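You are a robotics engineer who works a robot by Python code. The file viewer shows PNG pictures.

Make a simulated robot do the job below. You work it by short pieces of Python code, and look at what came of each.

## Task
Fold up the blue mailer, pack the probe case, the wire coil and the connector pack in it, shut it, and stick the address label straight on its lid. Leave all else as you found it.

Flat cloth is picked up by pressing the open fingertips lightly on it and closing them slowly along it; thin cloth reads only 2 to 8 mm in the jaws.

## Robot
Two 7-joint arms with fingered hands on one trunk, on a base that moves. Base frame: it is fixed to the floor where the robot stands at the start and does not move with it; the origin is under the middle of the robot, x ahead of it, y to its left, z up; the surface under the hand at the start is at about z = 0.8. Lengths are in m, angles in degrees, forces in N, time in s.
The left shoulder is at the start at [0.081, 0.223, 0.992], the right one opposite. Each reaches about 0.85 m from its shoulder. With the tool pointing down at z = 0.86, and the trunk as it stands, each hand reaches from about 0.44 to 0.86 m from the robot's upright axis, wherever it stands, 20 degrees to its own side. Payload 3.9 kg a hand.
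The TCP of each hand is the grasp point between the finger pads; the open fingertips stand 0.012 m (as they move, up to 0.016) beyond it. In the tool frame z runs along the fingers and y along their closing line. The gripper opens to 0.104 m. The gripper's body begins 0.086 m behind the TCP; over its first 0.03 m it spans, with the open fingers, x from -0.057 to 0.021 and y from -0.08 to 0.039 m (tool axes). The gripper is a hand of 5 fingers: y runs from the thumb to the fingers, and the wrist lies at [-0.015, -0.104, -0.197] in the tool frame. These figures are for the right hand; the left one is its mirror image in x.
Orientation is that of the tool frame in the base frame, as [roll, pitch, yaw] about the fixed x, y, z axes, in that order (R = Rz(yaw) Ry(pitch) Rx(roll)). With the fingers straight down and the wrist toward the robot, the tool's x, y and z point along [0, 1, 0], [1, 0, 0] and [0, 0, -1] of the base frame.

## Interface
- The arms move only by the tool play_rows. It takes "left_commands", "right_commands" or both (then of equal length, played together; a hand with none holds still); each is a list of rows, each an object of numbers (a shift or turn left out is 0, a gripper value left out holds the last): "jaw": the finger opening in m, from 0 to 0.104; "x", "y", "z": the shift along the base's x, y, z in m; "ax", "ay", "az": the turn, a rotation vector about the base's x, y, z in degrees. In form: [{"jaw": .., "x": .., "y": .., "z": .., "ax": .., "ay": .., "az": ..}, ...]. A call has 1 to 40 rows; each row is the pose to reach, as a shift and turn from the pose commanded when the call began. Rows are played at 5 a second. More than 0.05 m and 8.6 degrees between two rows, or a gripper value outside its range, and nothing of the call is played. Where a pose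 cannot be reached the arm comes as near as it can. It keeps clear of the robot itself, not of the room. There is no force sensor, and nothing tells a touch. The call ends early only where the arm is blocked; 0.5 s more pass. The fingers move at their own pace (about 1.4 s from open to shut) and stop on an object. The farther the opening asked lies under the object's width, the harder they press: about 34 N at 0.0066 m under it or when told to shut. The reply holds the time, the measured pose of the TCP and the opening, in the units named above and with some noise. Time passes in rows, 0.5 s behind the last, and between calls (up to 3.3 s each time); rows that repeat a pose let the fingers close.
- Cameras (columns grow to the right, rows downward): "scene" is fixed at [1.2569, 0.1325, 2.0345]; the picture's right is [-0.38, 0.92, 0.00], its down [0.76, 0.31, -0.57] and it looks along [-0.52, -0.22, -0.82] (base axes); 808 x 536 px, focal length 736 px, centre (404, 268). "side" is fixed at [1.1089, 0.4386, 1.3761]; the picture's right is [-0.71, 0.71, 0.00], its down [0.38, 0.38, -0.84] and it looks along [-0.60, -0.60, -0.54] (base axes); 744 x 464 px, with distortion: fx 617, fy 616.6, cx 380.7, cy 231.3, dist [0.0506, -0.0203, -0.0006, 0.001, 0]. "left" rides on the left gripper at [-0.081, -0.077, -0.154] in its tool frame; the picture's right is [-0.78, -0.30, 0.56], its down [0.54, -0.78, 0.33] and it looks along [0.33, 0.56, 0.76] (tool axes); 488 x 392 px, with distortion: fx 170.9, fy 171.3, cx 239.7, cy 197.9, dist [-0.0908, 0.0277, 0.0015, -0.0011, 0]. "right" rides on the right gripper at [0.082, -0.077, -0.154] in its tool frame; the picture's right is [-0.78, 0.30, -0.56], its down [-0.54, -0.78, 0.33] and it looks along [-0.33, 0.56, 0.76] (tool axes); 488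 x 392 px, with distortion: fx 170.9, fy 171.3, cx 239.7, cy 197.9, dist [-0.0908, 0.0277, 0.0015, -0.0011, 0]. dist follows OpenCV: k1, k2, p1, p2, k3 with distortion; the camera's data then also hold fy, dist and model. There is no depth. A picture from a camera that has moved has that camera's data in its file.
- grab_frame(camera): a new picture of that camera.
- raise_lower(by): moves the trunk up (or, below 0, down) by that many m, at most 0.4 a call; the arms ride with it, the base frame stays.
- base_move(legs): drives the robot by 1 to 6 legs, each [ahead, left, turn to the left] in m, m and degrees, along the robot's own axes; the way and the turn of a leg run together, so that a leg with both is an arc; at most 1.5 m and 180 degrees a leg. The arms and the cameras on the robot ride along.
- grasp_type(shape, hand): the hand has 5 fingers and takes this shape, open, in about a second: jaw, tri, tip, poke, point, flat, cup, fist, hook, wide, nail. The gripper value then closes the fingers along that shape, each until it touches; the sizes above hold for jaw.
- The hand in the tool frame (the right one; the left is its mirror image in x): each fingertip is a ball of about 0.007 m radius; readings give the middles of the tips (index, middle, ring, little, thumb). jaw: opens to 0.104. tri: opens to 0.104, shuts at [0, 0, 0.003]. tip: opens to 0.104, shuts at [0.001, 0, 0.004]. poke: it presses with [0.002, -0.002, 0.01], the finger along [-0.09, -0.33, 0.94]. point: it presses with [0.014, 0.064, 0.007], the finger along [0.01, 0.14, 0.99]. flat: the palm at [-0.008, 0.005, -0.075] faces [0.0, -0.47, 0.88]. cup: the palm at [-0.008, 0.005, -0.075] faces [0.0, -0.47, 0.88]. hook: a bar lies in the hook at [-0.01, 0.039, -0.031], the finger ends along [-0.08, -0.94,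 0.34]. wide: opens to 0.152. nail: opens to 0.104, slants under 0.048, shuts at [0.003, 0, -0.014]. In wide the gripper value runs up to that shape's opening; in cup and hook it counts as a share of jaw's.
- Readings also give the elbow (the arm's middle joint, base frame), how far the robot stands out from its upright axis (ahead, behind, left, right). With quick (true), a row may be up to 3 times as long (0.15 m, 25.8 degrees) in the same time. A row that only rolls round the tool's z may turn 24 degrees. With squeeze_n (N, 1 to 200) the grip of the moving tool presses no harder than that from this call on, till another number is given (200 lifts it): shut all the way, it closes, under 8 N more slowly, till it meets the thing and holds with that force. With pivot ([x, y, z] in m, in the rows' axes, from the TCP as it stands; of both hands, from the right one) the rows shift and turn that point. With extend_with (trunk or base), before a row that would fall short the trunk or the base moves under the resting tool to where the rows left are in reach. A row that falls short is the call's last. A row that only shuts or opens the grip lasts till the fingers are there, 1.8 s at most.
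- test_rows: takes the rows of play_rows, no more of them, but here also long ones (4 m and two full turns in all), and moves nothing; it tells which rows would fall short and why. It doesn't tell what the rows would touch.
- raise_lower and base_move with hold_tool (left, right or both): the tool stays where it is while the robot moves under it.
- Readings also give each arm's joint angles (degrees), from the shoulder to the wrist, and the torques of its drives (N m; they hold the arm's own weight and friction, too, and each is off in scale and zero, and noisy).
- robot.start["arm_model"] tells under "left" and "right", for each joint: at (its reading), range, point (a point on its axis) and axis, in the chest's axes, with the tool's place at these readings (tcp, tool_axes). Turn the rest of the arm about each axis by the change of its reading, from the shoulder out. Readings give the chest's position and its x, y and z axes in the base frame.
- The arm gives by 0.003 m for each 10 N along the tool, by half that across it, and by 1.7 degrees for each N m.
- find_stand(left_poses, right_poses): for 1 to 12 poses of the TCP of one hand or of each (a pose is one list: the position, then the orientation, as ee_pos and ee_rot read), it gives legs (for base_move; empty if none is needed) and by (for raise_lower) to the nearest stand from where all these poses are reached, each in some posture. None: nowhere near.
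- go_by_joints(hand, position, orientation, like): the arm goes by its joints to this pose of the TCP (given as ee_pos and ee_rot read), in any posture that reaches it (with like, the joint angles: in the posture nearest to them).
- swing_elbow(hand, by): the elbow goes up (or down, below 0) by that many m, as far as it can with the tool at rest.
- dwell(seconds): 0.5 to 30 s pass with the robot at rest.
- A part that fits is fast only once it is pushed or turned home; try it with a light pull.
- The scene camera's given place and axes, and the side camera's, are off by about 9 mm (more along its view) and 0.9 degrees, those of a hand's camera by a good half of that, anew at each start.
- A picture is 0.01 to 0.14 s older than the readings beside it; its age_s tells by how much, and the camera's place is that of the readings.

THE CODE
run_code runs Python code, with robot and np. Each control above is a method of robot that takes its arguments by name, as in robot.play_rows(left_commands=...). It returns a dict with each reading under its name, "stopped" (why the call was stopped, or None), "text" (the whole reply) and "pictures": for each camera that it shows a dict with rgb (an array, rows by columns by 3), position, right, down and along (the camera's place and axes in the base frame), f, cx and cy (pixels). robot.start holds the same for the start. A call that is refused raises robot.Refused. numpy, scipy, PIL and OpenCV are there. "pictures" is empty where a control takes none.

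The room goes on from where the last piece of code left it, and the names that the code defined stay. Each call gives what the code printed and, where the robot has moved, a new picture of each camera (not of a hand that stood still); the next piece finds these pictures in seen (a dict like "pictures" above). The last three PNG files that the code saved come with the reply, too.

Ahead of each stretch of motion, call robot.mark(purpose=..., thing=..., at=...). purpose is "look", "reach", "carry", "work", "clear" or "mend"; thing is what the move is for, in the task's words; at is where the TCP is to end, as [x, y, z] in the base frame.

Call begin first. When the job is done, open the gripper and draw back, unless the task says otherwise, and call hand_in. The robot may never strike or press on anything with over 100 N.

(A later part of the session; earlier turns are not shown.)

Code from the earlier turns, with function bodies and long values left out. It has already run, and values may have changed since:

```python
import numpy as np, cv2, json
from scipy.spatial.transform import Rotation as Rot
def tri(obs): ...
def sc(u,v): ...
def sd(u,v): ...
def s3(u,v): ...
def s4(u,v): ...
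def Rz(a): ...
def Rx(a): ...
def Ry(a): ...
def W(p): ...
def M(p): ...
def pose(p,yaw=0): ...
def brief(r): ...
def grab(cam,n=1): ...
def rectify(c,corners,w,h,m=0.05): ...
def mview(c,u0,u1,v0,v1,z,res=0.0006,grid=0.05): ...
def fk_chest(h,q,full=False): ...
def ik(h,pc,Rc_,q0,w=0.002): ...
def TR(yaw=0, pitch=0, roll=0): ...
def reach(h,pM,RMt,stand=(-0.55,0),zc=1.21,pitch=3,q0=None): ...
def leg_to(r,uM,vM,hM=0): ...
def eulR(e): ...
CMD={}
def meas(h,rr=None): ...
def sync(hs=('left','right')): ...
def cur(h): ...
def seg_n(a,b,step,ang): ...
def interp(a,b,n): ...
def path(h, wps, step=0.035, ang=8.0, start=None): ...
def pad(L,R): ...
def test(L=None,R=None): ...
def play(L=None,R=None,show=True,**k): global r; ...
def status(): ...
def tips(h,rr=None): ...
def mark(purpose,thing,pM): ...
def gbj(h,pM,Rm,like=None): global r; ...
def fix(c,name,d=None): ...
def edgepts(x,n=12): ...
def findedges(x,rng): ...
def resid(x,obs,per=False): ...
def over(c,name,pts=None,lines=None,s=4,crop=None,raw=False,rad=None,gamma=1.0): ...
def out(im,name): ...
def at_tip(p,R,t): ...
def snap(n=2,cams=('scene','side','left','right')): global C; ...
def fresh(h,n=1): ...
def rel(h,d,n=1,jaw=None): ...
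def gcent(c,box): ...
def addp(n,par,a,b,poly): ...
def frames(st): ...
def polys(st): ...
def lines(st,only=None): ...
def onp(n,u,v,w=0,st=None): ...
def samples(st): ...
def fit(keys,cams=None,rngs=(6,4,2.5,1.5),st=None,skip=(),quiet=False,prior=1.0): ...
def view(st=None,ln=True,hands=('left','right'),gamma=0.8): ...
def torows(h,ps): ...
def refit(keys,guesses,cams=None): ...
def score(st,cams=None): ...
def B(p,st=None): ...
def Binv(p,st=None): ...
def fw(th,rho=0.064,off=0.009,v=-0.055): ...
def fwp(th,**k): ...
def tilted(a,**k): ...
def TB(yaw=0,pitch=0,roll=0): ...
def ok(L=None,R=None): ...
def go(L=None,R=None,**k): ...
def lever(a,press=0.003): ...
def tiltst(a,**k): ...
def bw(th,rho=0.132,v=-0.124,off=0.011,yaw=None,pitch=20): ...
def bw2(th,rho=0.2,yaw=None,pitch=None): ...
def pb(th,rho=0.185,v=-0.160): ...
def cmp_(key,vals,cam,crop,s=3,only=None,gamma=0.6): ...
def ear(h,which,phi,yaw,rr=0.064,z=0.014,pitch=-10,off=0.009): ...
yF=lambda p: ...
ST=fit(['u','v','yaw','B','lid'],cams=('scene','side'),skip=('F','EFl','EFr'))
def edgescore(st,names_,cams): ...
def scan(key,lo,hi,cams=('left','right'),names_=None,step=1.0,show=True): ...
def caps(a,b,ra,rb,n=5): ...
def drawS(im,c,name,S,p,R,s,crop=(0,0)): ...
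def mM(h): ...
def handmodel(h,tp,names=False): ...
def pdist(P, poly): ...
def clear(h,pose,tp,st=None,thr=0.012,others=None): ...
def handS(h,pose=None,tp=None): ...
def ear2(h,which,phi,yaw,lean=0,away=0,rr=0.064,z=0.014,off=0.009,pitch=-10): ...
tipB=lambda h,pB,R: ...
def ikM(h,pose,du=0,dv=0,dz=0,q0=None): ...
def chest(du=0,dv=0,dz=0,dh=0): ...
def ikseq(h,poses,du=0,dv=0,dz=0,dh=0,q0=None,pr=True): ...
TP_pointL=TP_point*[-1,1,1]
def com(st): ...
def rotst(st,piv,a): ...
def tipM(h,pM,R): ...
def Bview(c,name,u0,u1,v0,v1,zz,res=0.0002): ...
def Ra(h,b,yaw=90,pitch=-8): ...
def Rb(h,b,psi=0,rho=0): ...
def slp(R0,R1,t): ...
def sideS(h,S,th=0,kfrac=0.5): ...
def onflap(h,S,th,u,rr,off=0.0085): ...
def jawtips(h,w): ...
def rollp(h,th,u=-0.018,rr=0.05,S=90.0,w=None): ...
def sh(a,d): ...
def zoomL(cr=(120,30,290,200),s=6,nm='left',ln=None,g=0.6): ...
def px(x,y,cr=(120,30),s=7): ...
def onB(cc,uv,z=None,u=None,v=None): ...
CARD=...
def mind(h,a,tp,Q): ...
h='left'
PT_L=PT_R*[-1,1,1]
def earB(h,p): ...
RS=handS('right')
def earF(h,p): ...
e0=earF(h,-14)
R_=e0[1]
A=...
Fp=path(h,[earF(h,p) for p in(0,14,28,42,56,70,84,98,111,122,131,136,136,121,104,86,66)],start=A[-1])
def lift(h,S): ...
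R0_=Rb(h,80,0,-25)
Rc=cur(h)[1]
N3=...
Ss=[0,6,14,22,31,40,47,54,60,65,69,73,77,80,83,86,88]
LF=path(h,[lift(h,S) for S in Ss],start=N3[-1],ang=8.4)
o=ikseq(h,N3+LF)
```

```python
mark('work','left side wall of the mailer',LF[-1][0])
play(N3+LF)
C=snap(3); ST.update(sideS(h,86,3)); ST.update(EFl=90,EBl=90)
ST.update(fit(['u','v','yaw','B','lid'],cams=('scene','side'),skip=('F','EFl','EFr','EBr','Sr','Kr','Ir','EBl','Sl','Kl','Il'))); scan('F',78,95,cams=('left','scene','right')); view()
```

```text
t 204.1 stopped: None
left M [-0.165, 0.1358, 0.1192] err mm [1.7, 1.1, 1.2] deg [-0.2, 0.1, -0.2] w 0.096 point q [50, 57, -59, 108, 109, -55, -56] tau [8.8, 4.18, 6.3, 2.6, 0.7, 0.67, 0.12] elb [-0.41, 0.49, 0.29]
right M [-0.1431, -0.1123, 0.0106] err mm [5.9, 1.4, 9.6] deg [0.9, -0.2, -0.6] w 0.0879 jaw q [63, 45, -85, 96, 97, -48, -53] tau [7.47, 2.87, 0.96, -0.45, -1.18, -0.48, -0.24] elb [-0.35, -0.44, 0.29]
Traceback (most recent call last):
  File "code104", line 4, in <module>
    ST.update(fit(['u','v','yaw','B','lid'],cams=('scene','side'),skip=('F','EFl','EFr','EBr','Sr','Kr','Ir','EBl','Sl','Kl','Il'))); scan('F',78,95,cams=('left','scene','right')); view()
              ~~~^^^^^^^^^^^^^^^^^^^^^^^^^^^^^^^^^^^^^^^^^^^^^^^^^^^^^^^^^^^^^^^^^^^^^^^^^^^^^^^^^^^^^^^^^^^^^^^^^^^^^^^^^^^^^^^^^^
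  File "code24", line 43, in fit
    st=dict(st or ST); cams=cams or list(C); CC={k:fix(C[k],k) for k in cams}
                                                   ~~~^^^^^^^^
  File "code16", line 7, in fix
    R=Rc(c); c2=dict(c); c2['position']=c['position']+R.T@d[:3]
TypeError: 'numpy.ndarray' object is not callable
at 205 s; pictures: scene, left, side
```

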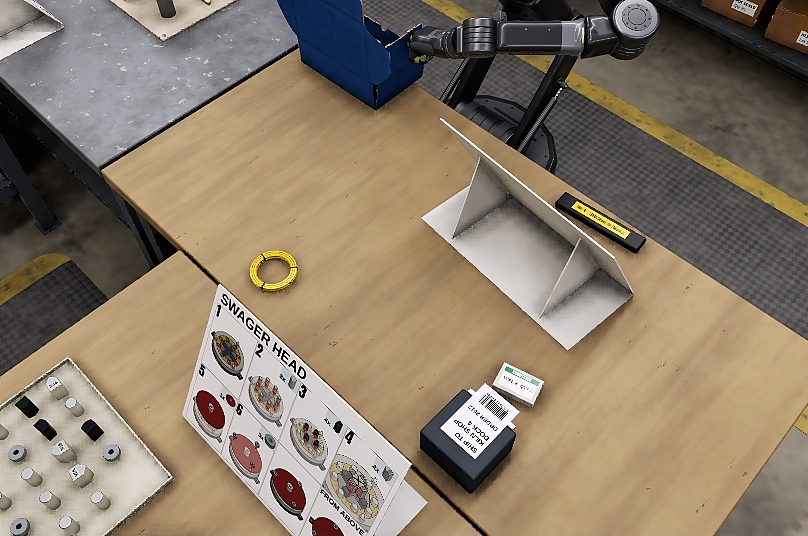

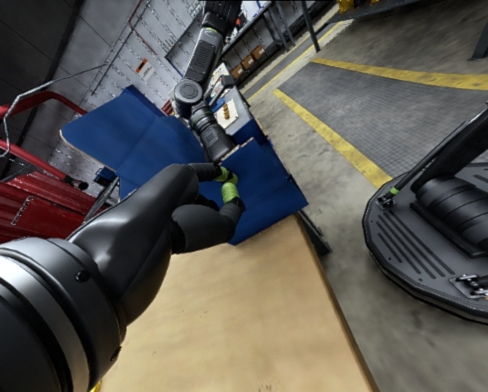

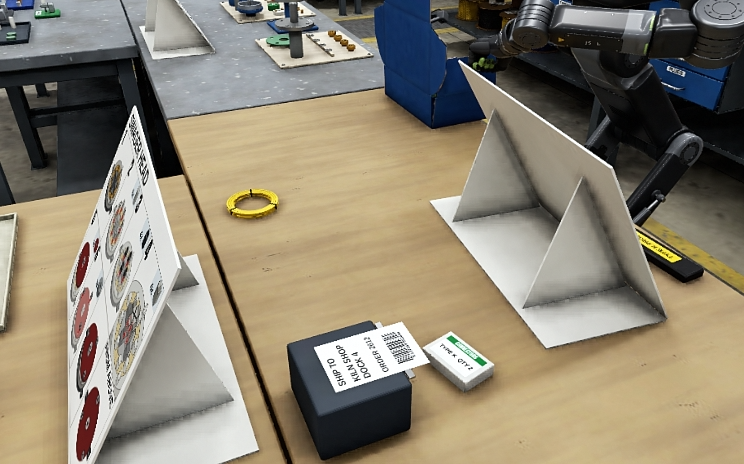

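```python
def Rc(c): return np.array([c['right'],c['down'],c['along']],float)
SKIP=('F','EFl','EFr','EBr','Sr','Kr','Ir','EBl','Sl','Kl','Il')
ST.update(fit(['u','v','yaw','B','lid'],cams=('scene','side'),skip=SKIP)); scan('F',78,95,cams=('left','scene','right')); view()
```

```text
{'u': -0.1458, 'v': -0.0677, 'yaw': 1.41, 'B': (88.2, 74), 'lid': (0.3, 3)} [('scene', 76, 0.1), ('side', 106, 0.14)]
F 88.0 score 140.0 median 106.3
at 205 s; pictures: a.png, b.png, c.png
```

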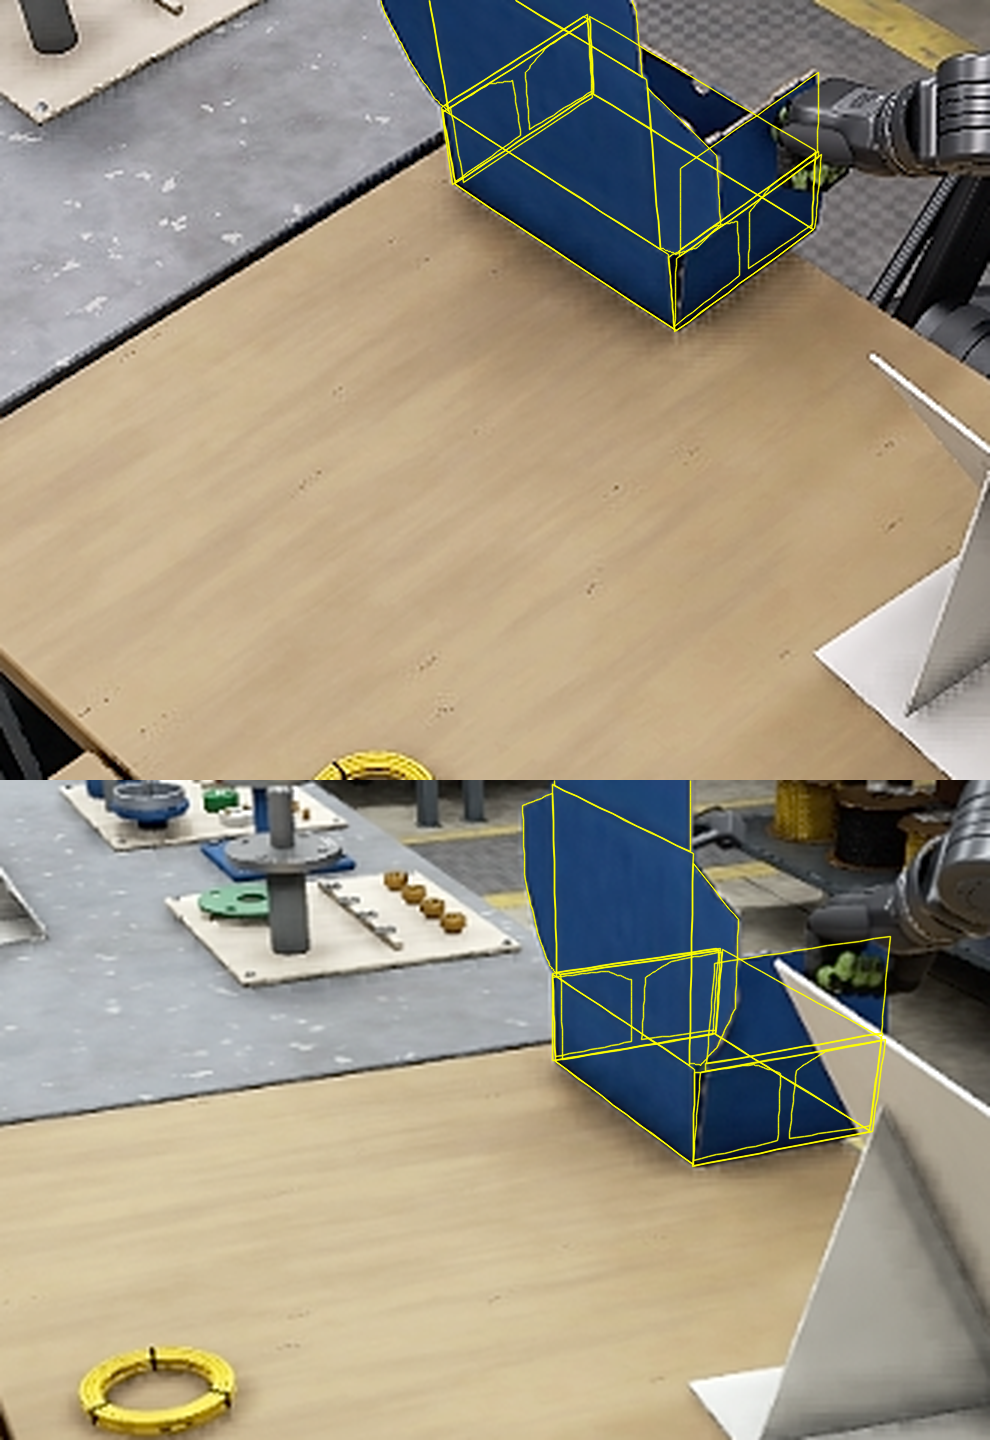

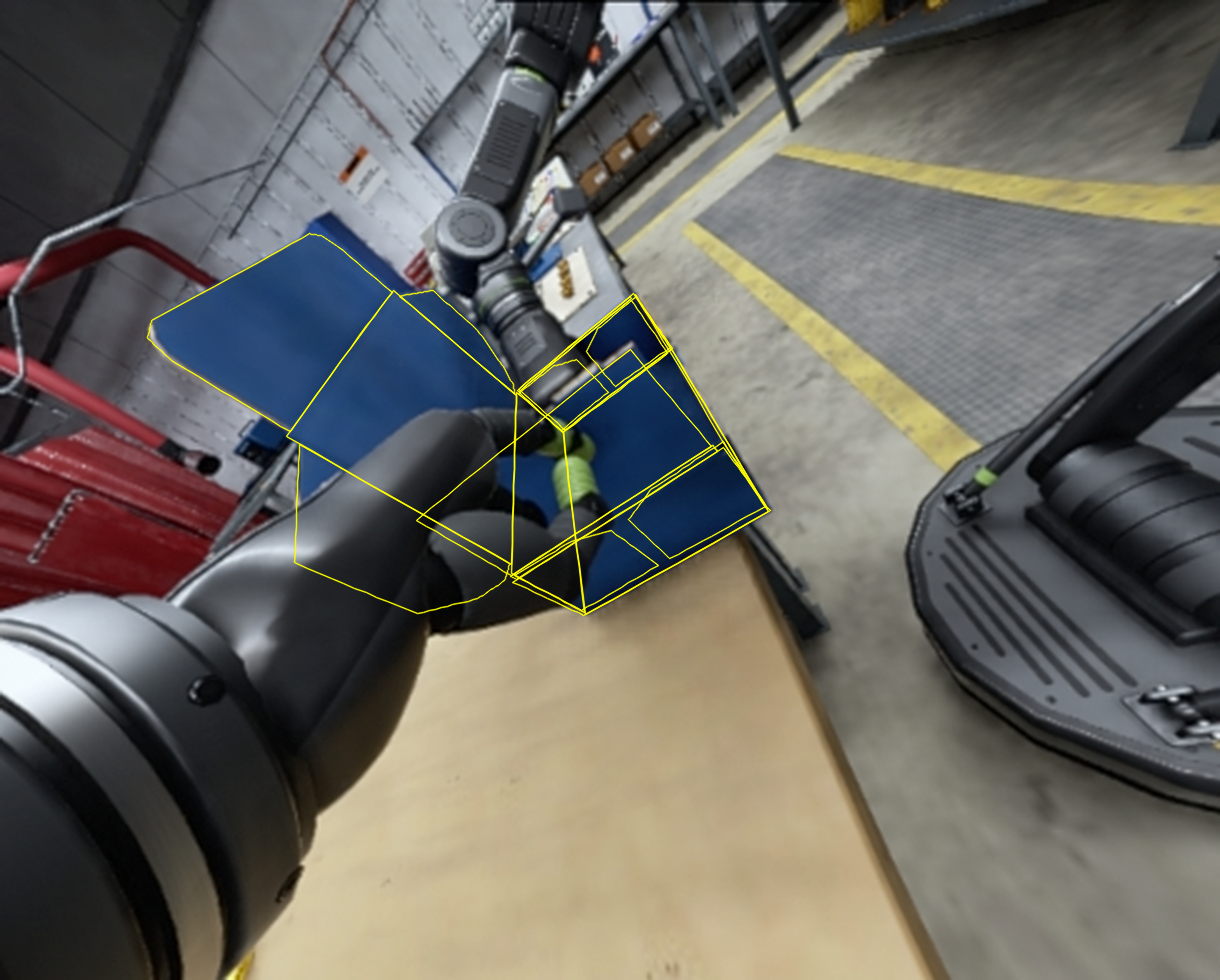

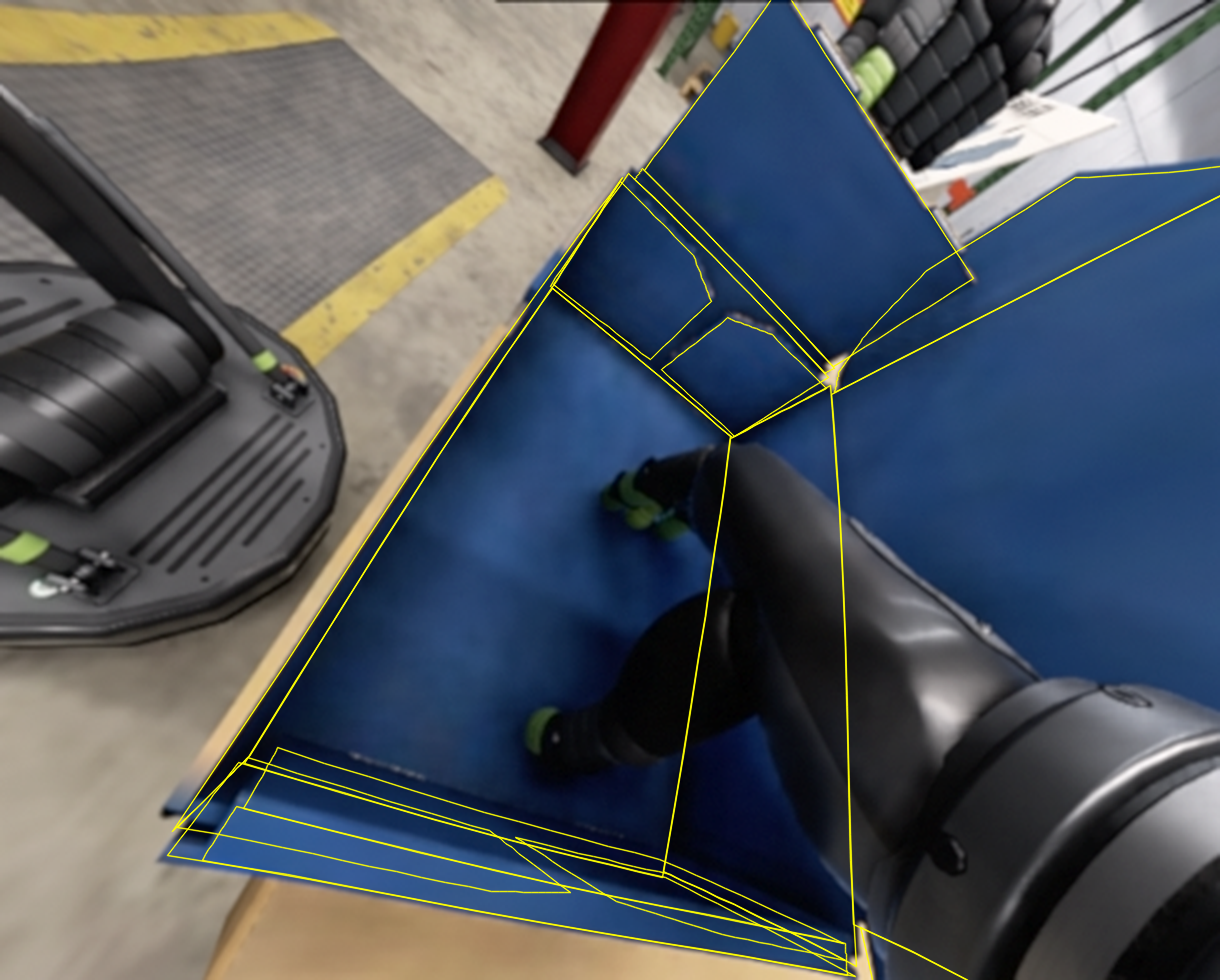

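```python
mark('work','left inner flap of the mailer',B([-0.016,0.1275,0.025]))
r=robot.grasp_type(shape='jaw',hand='left'); CMD['left'][2]=0.104
def lo(a,dw,d=(0,0,0)): return (a[0]+np.array(d),a[1],a[2]+dw)
RO=path(h,[rollp(h,th) for th in(-2,12,26,40,54,68,80,90)])
R2_=[lo(rollp(h,th),0.002,(0,0,-0.002)) for th in(101,113,125,136,146)]
R3_=path(h,[(B([-0.016,0.117,0.036]),TB(-90,-4),0.031,-1),(B([-0.016,0.1175,0.029]),TB(-90,-4),0.0275,-1),(B([-0.016,0.1175,0.0235]),TB(-90,-4),0.0275,-1)],start=R2_[-1])
RS=handS('right')
for th in(75,90,105,120): print(clear('right',mM('right'),r['right_fingertips'],sideS(h,90,th),thr=0.025))
go(RO+R2_+R3_)
C=snap(3); ST.update(sideS(h,90,162))
ST.update(fit(['u','v','yaw','B','lid'],cams=('scene','side'),skip=SKIP)); print(np.round([Binv(t) for t in tips('left')],4))
out(over(C['right'],'right',s=7,crop=(205,30,375,190),gamma=0.6),'c.png'); out(over(C['left'],'left',s=7,crop=(170,170,330,300),gamma=0.6),'d.png')
```

```text
['base:tT -0', 'EFr:t1 20', 'EBr:t1 21', 'Sr:t1 22', 'Kr:t1 22', 'Ir:t1 13']
['base:tT -0', 'EFr:t1 20', 'EBr:t1 21', 'Sr:t1 22', 'Kr:t1 22', 'Ir:t1 13']
['base:tT -0', 'EFr:t1 20', 'EBr:t1 21', 'Sr:t1 22', 'Kr:t1 22', 'Ir:t1 13']
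['base:tT -0', 'EFr:t1 20', 'EBr:t1 21', 'Sr:t1 22', 'Kr:t1 22', 'Ir:t1 13']
t 210.3 stopped: None
left M [-0.164, 0.0514, 0.0245] err mm [0.7, 1.9, 0.5] deg [0.1, 0.5, 0.1] w 0.0311 jaw q [58, 36, -78, 102, 77, -58, -30] tau [9.87, 1.32, 5.34, 2.72, 0.13, 0.51, -0.1] elb [-0.33, 0.41, 0.26]
right M [-0.1427, -0.1126, 0.0106] err mm [6.3, 1.1, 9.6] deg [0.9, -0.3, -0.7] w 0.0875 jaw q [63, 45, -85, 96, 97, -48, -53] tau [7.44, 2.86, -0.24, -0.92, -1.31, -0.84, -0.28] elb [-0.36, -0.44, 0.29]
{'u': -0.1458, 'v': -0.0667, 'yaw': 1.41, 'B': (87.8, 75), 'lid': (0.8, 3)} [('scene', 77, 0.11), ('side', 108, 0.14)]
[[-0.021   0.0966  0.0184]
 [-0.0041  0.0963  0.0175]
 [ 0.0115  0.0968  0.0214]
 [ 0.0276  0.0978  0.0337]
 [-0.0151  0.1375  0.0242]]
at 212 s; pictures: scene, left, side, c.png, d.png
```

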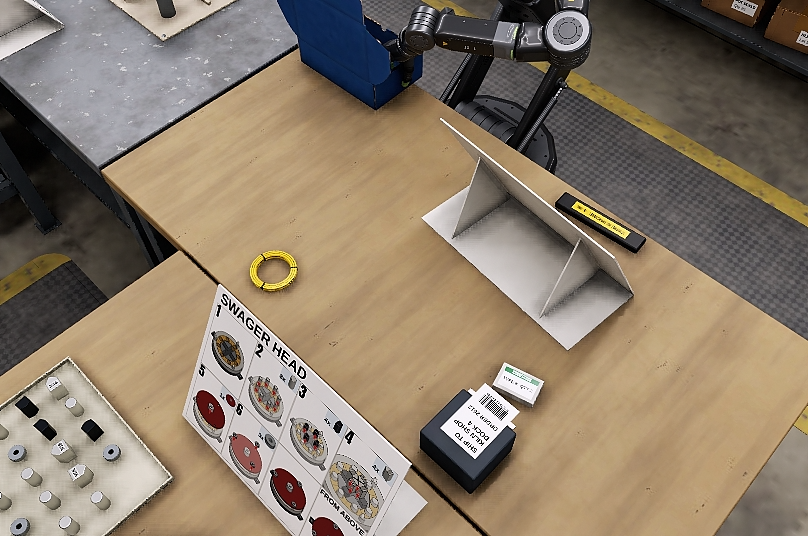

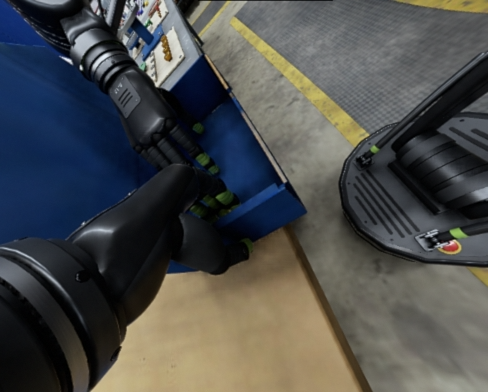

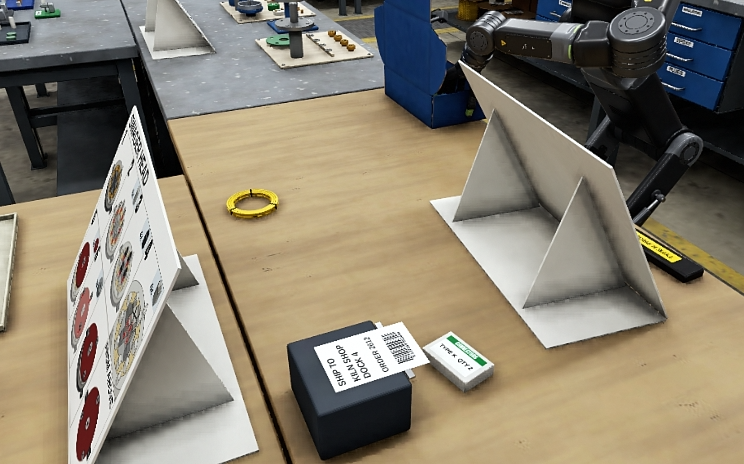

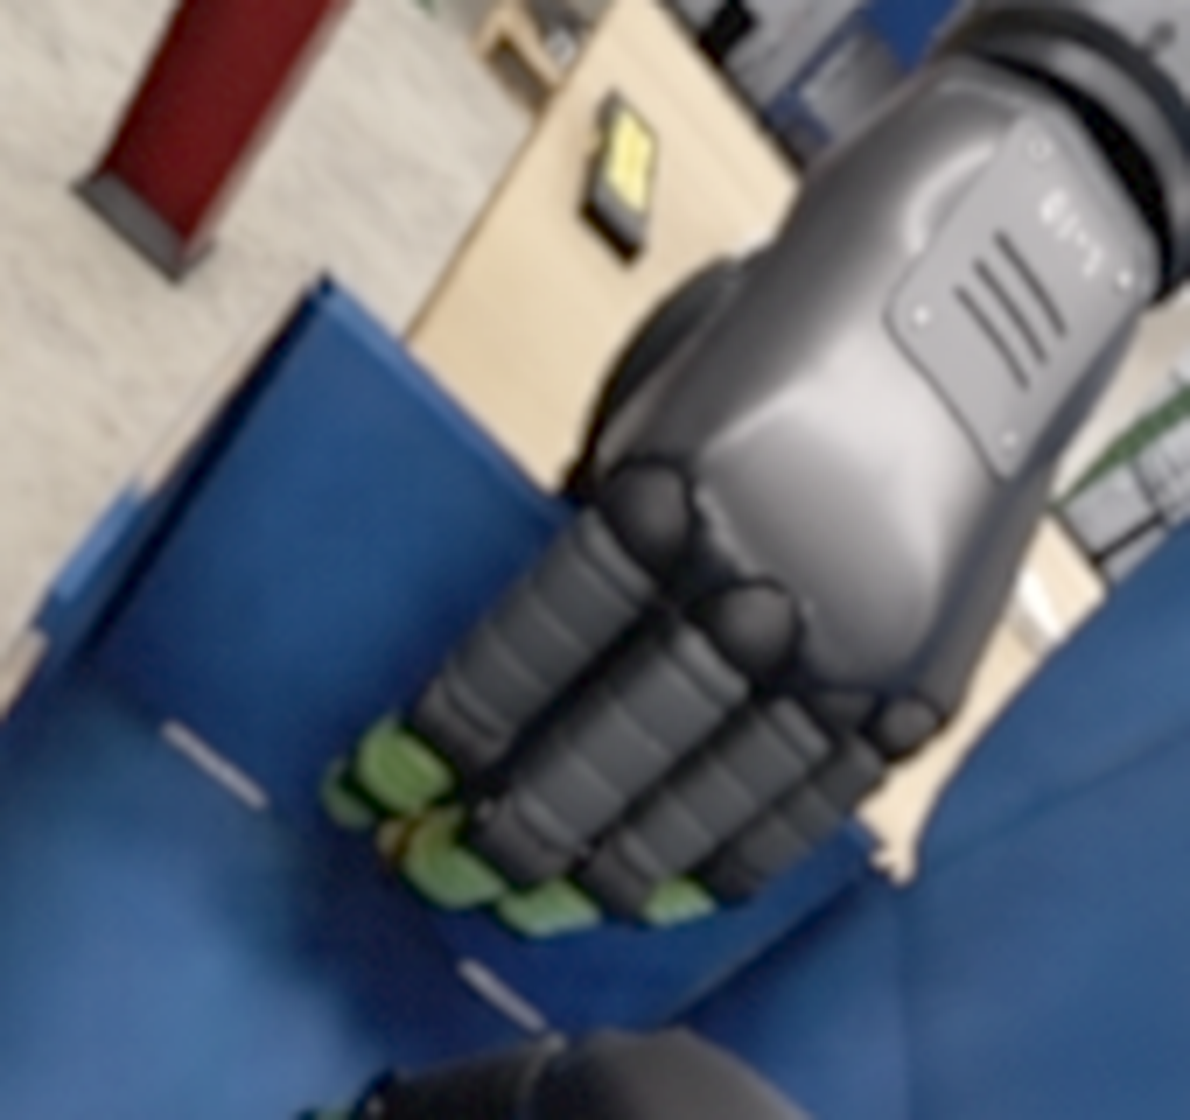

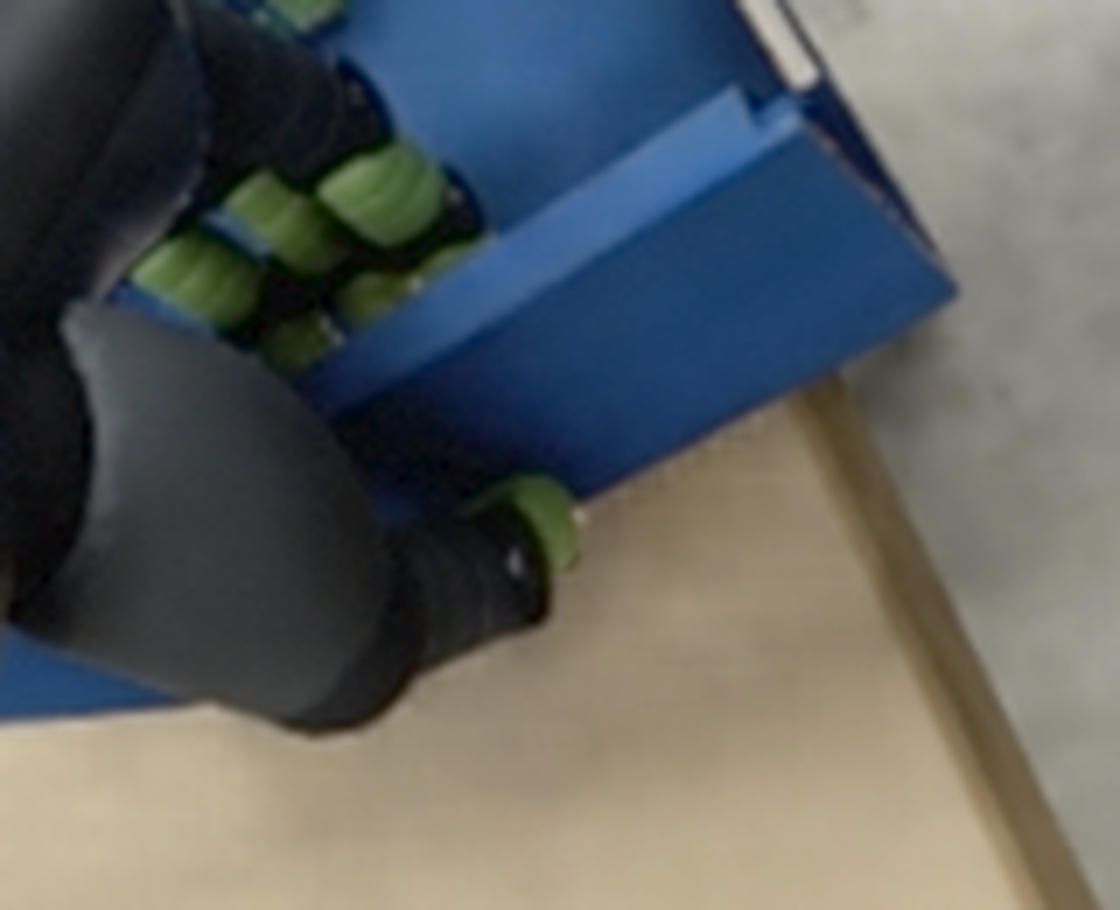

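```python
RO=path(h,[(B([-0.016,0.1205,0.0245]),TB(-90,-3),0.014,-1),(B([-0.016,0.123,0.025]),TB(-90,0),0.0,-1),(B([-0.016,0.127,0.026]),TB(-90,6),0.0,-3),(B([-0.016,0.127,0.026]),TB(-90,6),0.0,-1),(B([-0.016,0.127,0.0235]),TB(-90,-3),0.0,-3)])
go(RO,squeeze_n=200)
C=snap(6); ST.update(sideS(h,90,180))
ST.update(fit(['u','v','yaw','B','lid'],cams=('scene','side'),skip=SKIP)); print(np.round([Binv(t) for t in tips('left')],4))
sl=[[B([u0,0.1215,0]),B([u1,0.1215,0])] for u0,u1 in((-0.061,-0.028),(0.027,0.06))]
out(np.hstack([over(C['right'],'right',s=7,crop=(205,50,335,190),gamma=0.5),over(C['right'],'right',s=7,crop=(205,50,335,190),gamma=0.5,lines=sl)]),'c.png')
```

```text
t 216.0 stopped: None
left M [-0.1636, 0.0599, 0.0256] err mm [1.3, 0.1, 1.6] deg [-0.2, 0.4, -0.3] w 0.0088 jaw q [58, 38, -78, 102, 80, -56, -33] tau [12.1, 2.65, 6.31, 2.61, -0.15, -0.06, 0.03] elb [-0.34, 0.41, 0.26]
right M [-0.1418, -0.1109, 0.01] err mm [7.2, 2.7, 9.0] deg [1.0, -0.5, -0.8] w 0.0878 jaw q [63, 45, -85, 96, 97, -48, -53] tau [7.35, 2.05, -0.03, 0.33, -0.95, -0.83, -0.17] elb [-0.36, -0.44, 0.29]
{'u': -0.1444, 'v': -0.071, 'yaw': 2.59, 'B': (88.3, 76), 'lid': (0.3, 3)} [('scene', 77, 0.1), ('side', 105, 0.14)]
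[[-0.0216  0.1201  0.0207]
 [-0.0012  0.1198  0.0211]
 [ 0.0132  0.1187  0.0254]
 [ 0.0291  0.1178  0.0373]
 [-0.0144  0.1379  0.0243]]
at 218 s; pictures: scene, left, side, c.png
```

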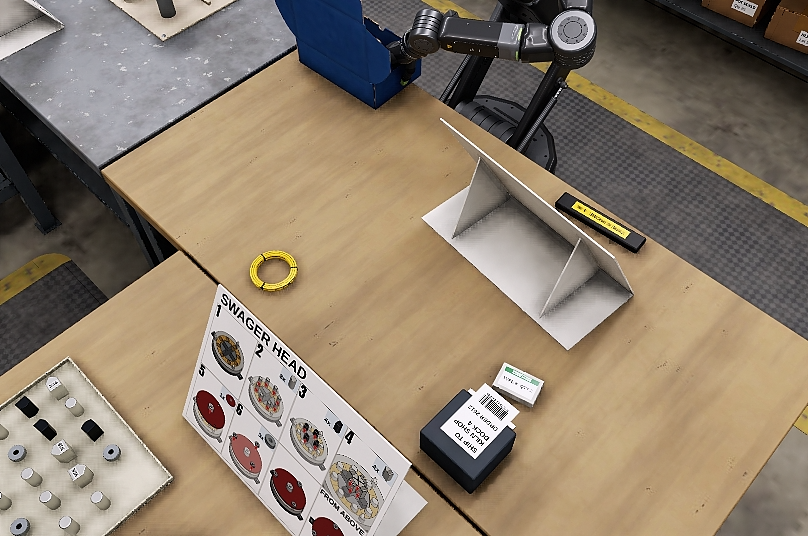

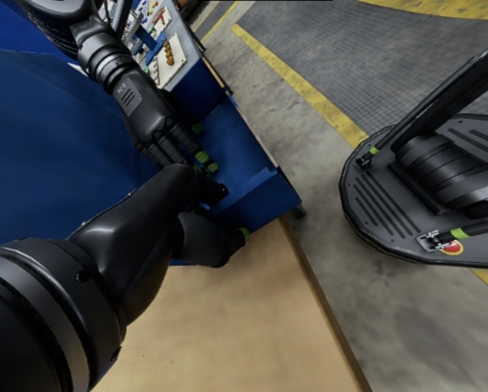

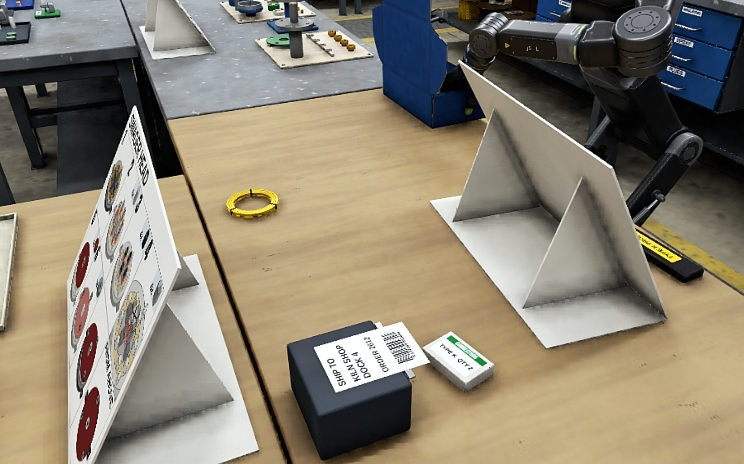

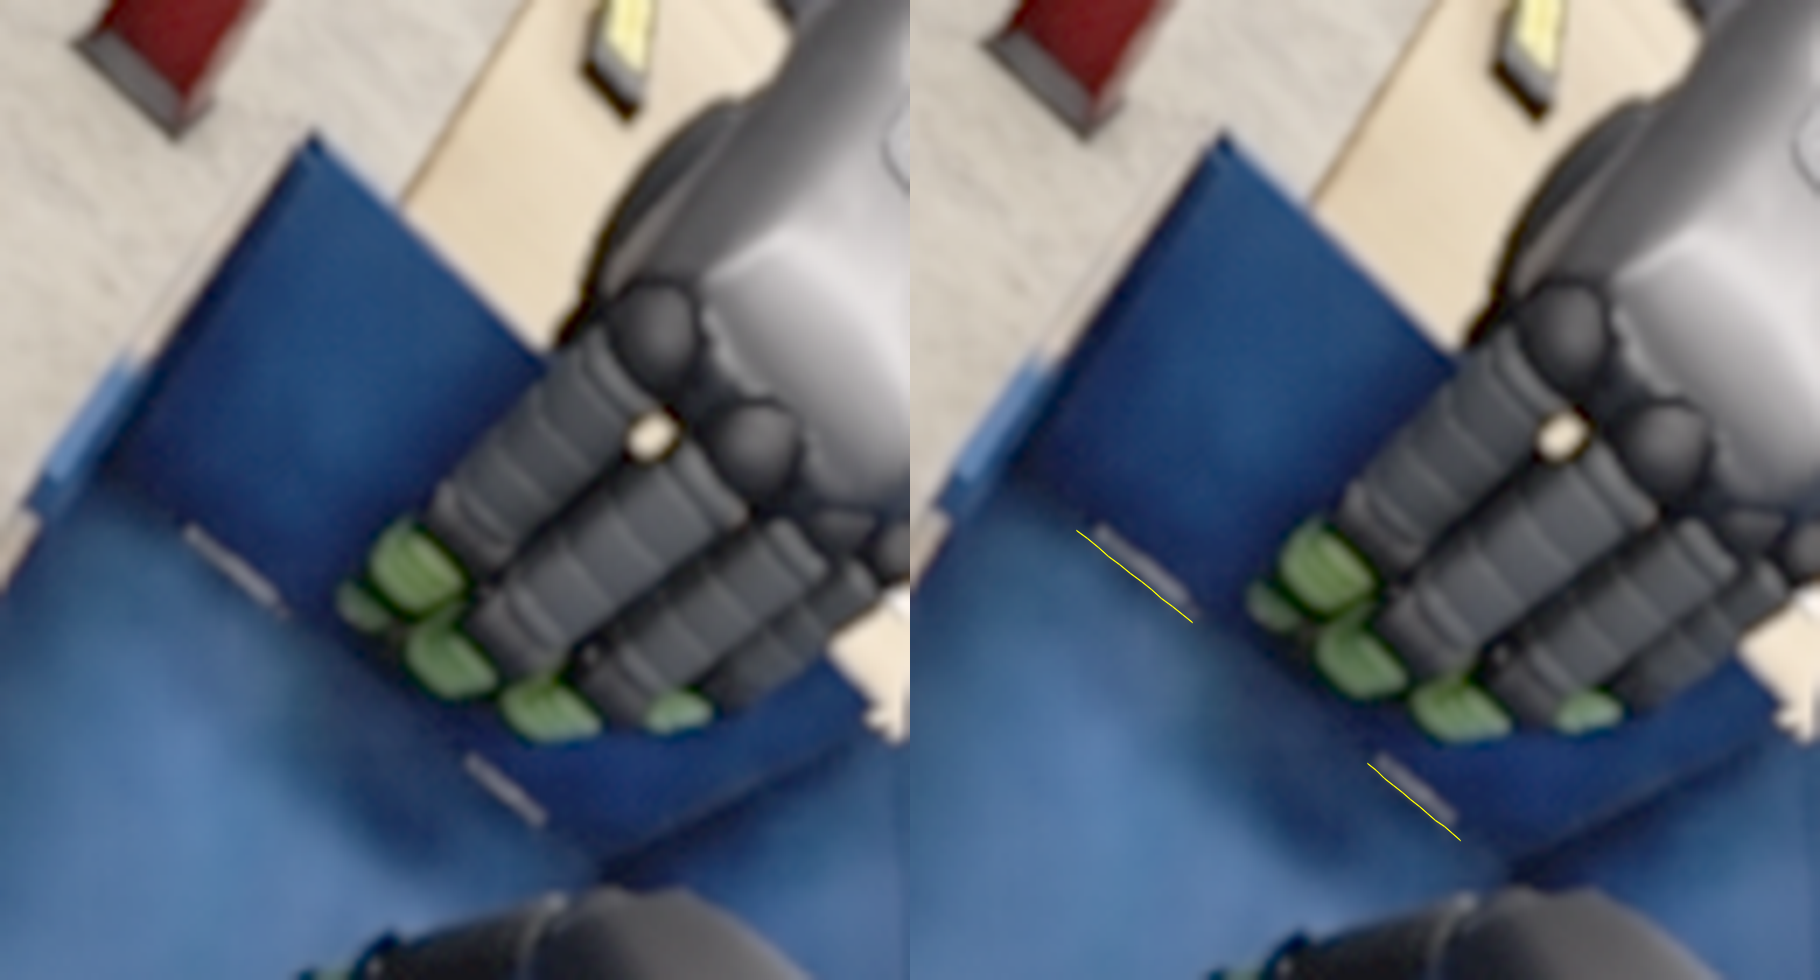

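```python
c0=cur(h)
RO=path(h,[(c0[0]+[0,0.002,0.002],None,0.012,-1),(B([-0.016,0.1275,0.029]),TB(-90,0),0.036,-2),(B([-0.016,0.13,0.065]),TB(-90,0),0.055,-1),(B([-0.016,0.14,0.1]),TB(-90,0),0.07,-1)])
mark('clear','left side wall of the mailer',RO[-1][0])
go(RO)
C=snap(6)
ST.update(fit(['u','v','yaw','B','lid'],cams=('scene','side'),skip=SKIP))
sl=[[B([u0,0.1215,0]),B([u1,0.1215,0])] for u0,u1 in((-0.061,-0.028),(0.027,0.06))]
out(np.hstack([over(C['right'],'right',s=7,crop=(205,50,335,190),gamma=0.5),over(C['right'],'right',s=7,crop=(205,50,335,190),gamma=0.5,lines=sl)]),'c.png')
out(over(C['left'],'left',s=2.5,gamma=0.6),'d.png')
```

```text
t 220.1 stopped: None
left M [-0.1651, 0.0696, 0.1007] err mm [1.6, 1.5, 0.2] deg [0.1, 0.4, 0.2] w 0.0595 jaw q [64, 43, -74, 110, 86, -60, -28] tau [10.09, 0.83, 6.17, 2.51, 0.41, 0.64, -0.08] elb [-0.34, 0.44, 0.3]
right M [-0.1416, -0.111, 0.01] err mm [7.4, 2.6, 9.0] deg [1.2, -0.5, -0.7] w 0.0876 jaw q [63, 45, -85, 96, 97, -48, -53] tau [7.19, 1.48, -0.23, 1.14, -0.75, -0.81, -0.12] elb [-0.36, -0.44, 0.29]
{'u': -0.1442, 'v': -0.0696, 'yaw': 2.39, 'B': (87.8, 78), 'lid': (0.8, 2)} [('scene', 89, 0.09), ('side', 106, 0.13)]
at 222 s; pictures: scene, left, side, c.png, d.png
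```

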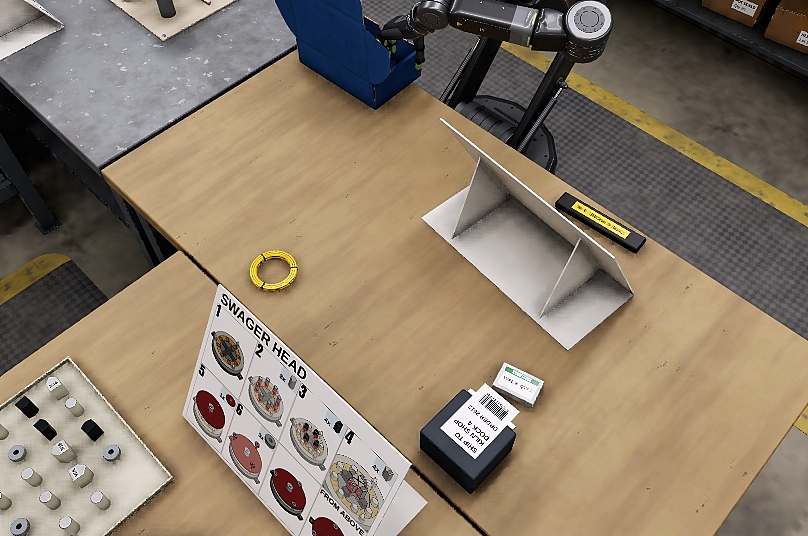

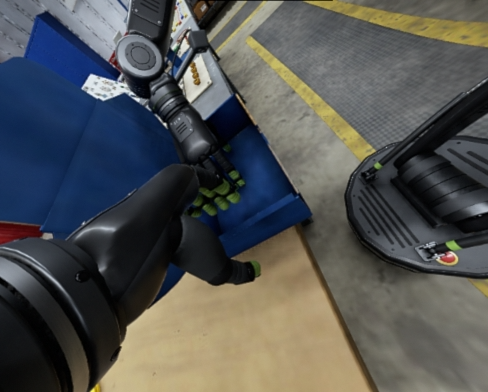

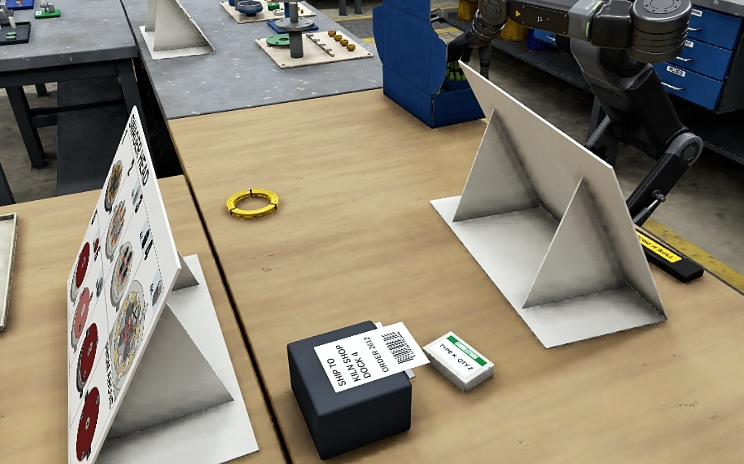

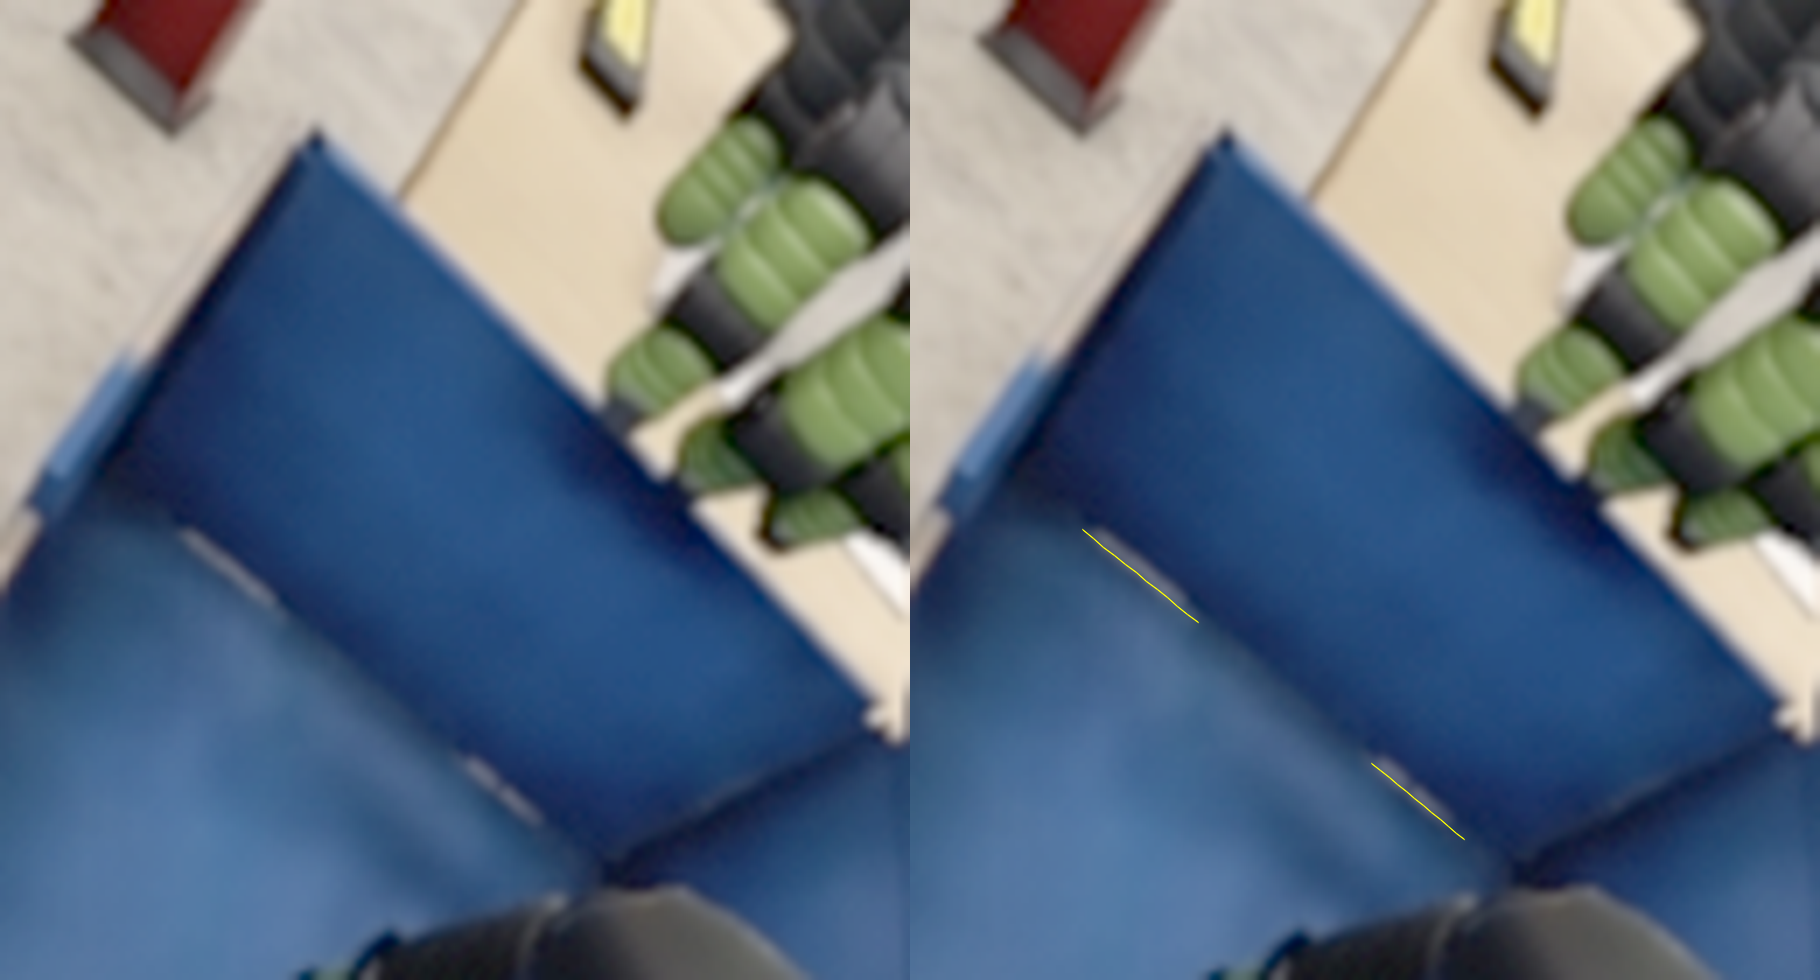

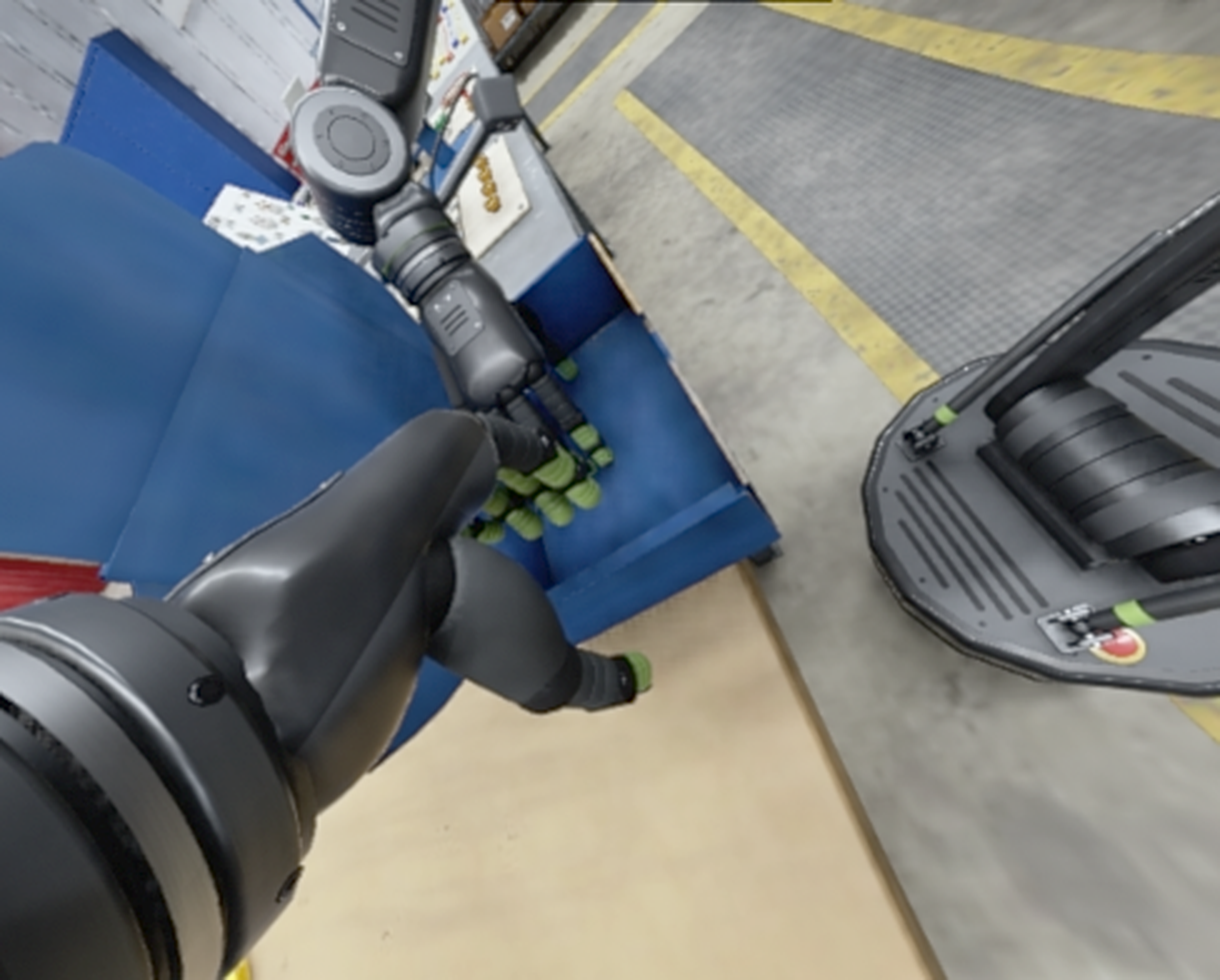

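```python
def wst(h,phi,k=1.0):
    n='Wr' if h=='right' else 'Wl'; c=np.cos(np.radians(phi))*np.clip(phi/12,0,1)*k
    return {**ST,n:phi,'B':88+3*c,'lid':ST['lid']+8*c}
def wingp(h,phi,yaw,pitch,w=0.09,s_=0.070,rr=0.054,off=0.0085,k=1.0,roll=0):
    s=-1 if h=='right' else 1; n='Wr' if s<0 else 'Wl'
    p=onp(n,0.16+s_,s*(0.12+rr),-off,st={**wst(h,phi,k),'z':-0.0015}); R=TB(-s*yaw,pitch,roll*s)
    return (at_tip(p,R,jawtips(h,w)[0]),R,w)
RS=handS('right')
for phi,opts in((0,[(90,10,0),(90,10,-8),(90,10,8),(100,15,0)]),(45,[(80,12,0),(80,20,0),(70,20,0),(80,20,8)]),(90,[(60,15,0),(60,25,0),(70,20,0)]),(120,[(45,15,0),(45,25,0),(35,20,0)]),(148,[(30,15,0),(30,25,0),(20,20,0),(25,30,0)])):
    for y,p,ro in opts:
        a=wingp(h,phi,y,p,roll=ro); print(phi,y,p,ro,clear(h,a,jawtips(h,0.09),{**wst(h,phi),'z':0},others={'R':RS,'card':CARD}))
```

```text
0 90 10 0 ['Wl:i1 -5']
0 90 10 -8 ['Wl:iT -1']
0 90 10 8 ['Wl:i1 -10']
0 100 15 0 ['Wl:i1 -3']
45 80 12 0 ['Wl:iT -2']
45 80 20 0 ['Wl:iT -2']
45 70 20 0 ['Wl:iT -2']
45 80 20 8 ['Wl:iT -2']
90 60 15 0 ['Wl:iT -2']
90 60 25 0 ['Wl:iT -2']
90 70 20 0 ['Wl:iT -1']
120 45 15 0 ['Wl:iT -2']
120 45 25 0 ['Wl:iT -2']
120 35 20 0 ['Wl:iT -2']
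148 30 15 0 ['lid:lT 11', 'Wl:iT -2']
148 30 25 0 ['Wl:iT -2']
148 20 20 0 ['Wl:iT -2']
148 25 30 0 ['Wl:iT -2']
at 222 s; pictures: none, as the robot has not moved
```

```python
def wg(h,phi,k=1.0):
    xs=[0,45,90,120,150]
    return wingp(h,phi,np.interp(phi,xs,[88,78,60,45,30]),np.interp(phi,xs,[10,14,18,20,22]),roll=np.interp(phi,xs,[-8,-3,0,0,0]),k=k)
def idxB(h,pB,R,w=0.09): return (at_tip(B(pB),R,jawtips(h,w)[0]),R,w)
e0=wg(h,-12); R_=e0[1]
A=path(h,[idxB(h,[-0.01,0.175,0.125],slp(cur(h)[1],R_,0.6)),idxB(h,[0.015,0.208,0.146],R_),idxB(h,[0.096,0.209,0.148],R_),idxB(h,[0.11,0.193,0.148],R_),e0],step=0.046)
for a in A: print(np.round(Binv(a[0]+a[1]@jawtips(h,a[2])[0]),3),clear(h,a,jawtips(h,a[2]),others={'card':CARD}))
WS=path(h,[wg(h,p) for p in(4,18,33,48,63,78,93,107,120,132,142,146)],start=A[-1])
o=ikseq(h,A+WS); print(len(A),len(WS),ok(A+WS))
```

```text
[-0.019  0.122  0.105] []
[-0.014  0.149  0.115] []
[-0.01   0.175  0.125] []
[0.015 0.208 0.146] []
[0.056 0.208 0.147] []
[0.096 0.209 0.148] []
[0.11  0.193 0.148] []
[0.105 0.171 0.146] ['Wl:iT 9']
left max err 0 mm 0.0 deg qmin [34, 36, -71, 69, 13, -77, -64] qmax [68, 60, -53, 130, 116, -37, 42]
8 12 True
at 222 s; pictures: scene, side
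```

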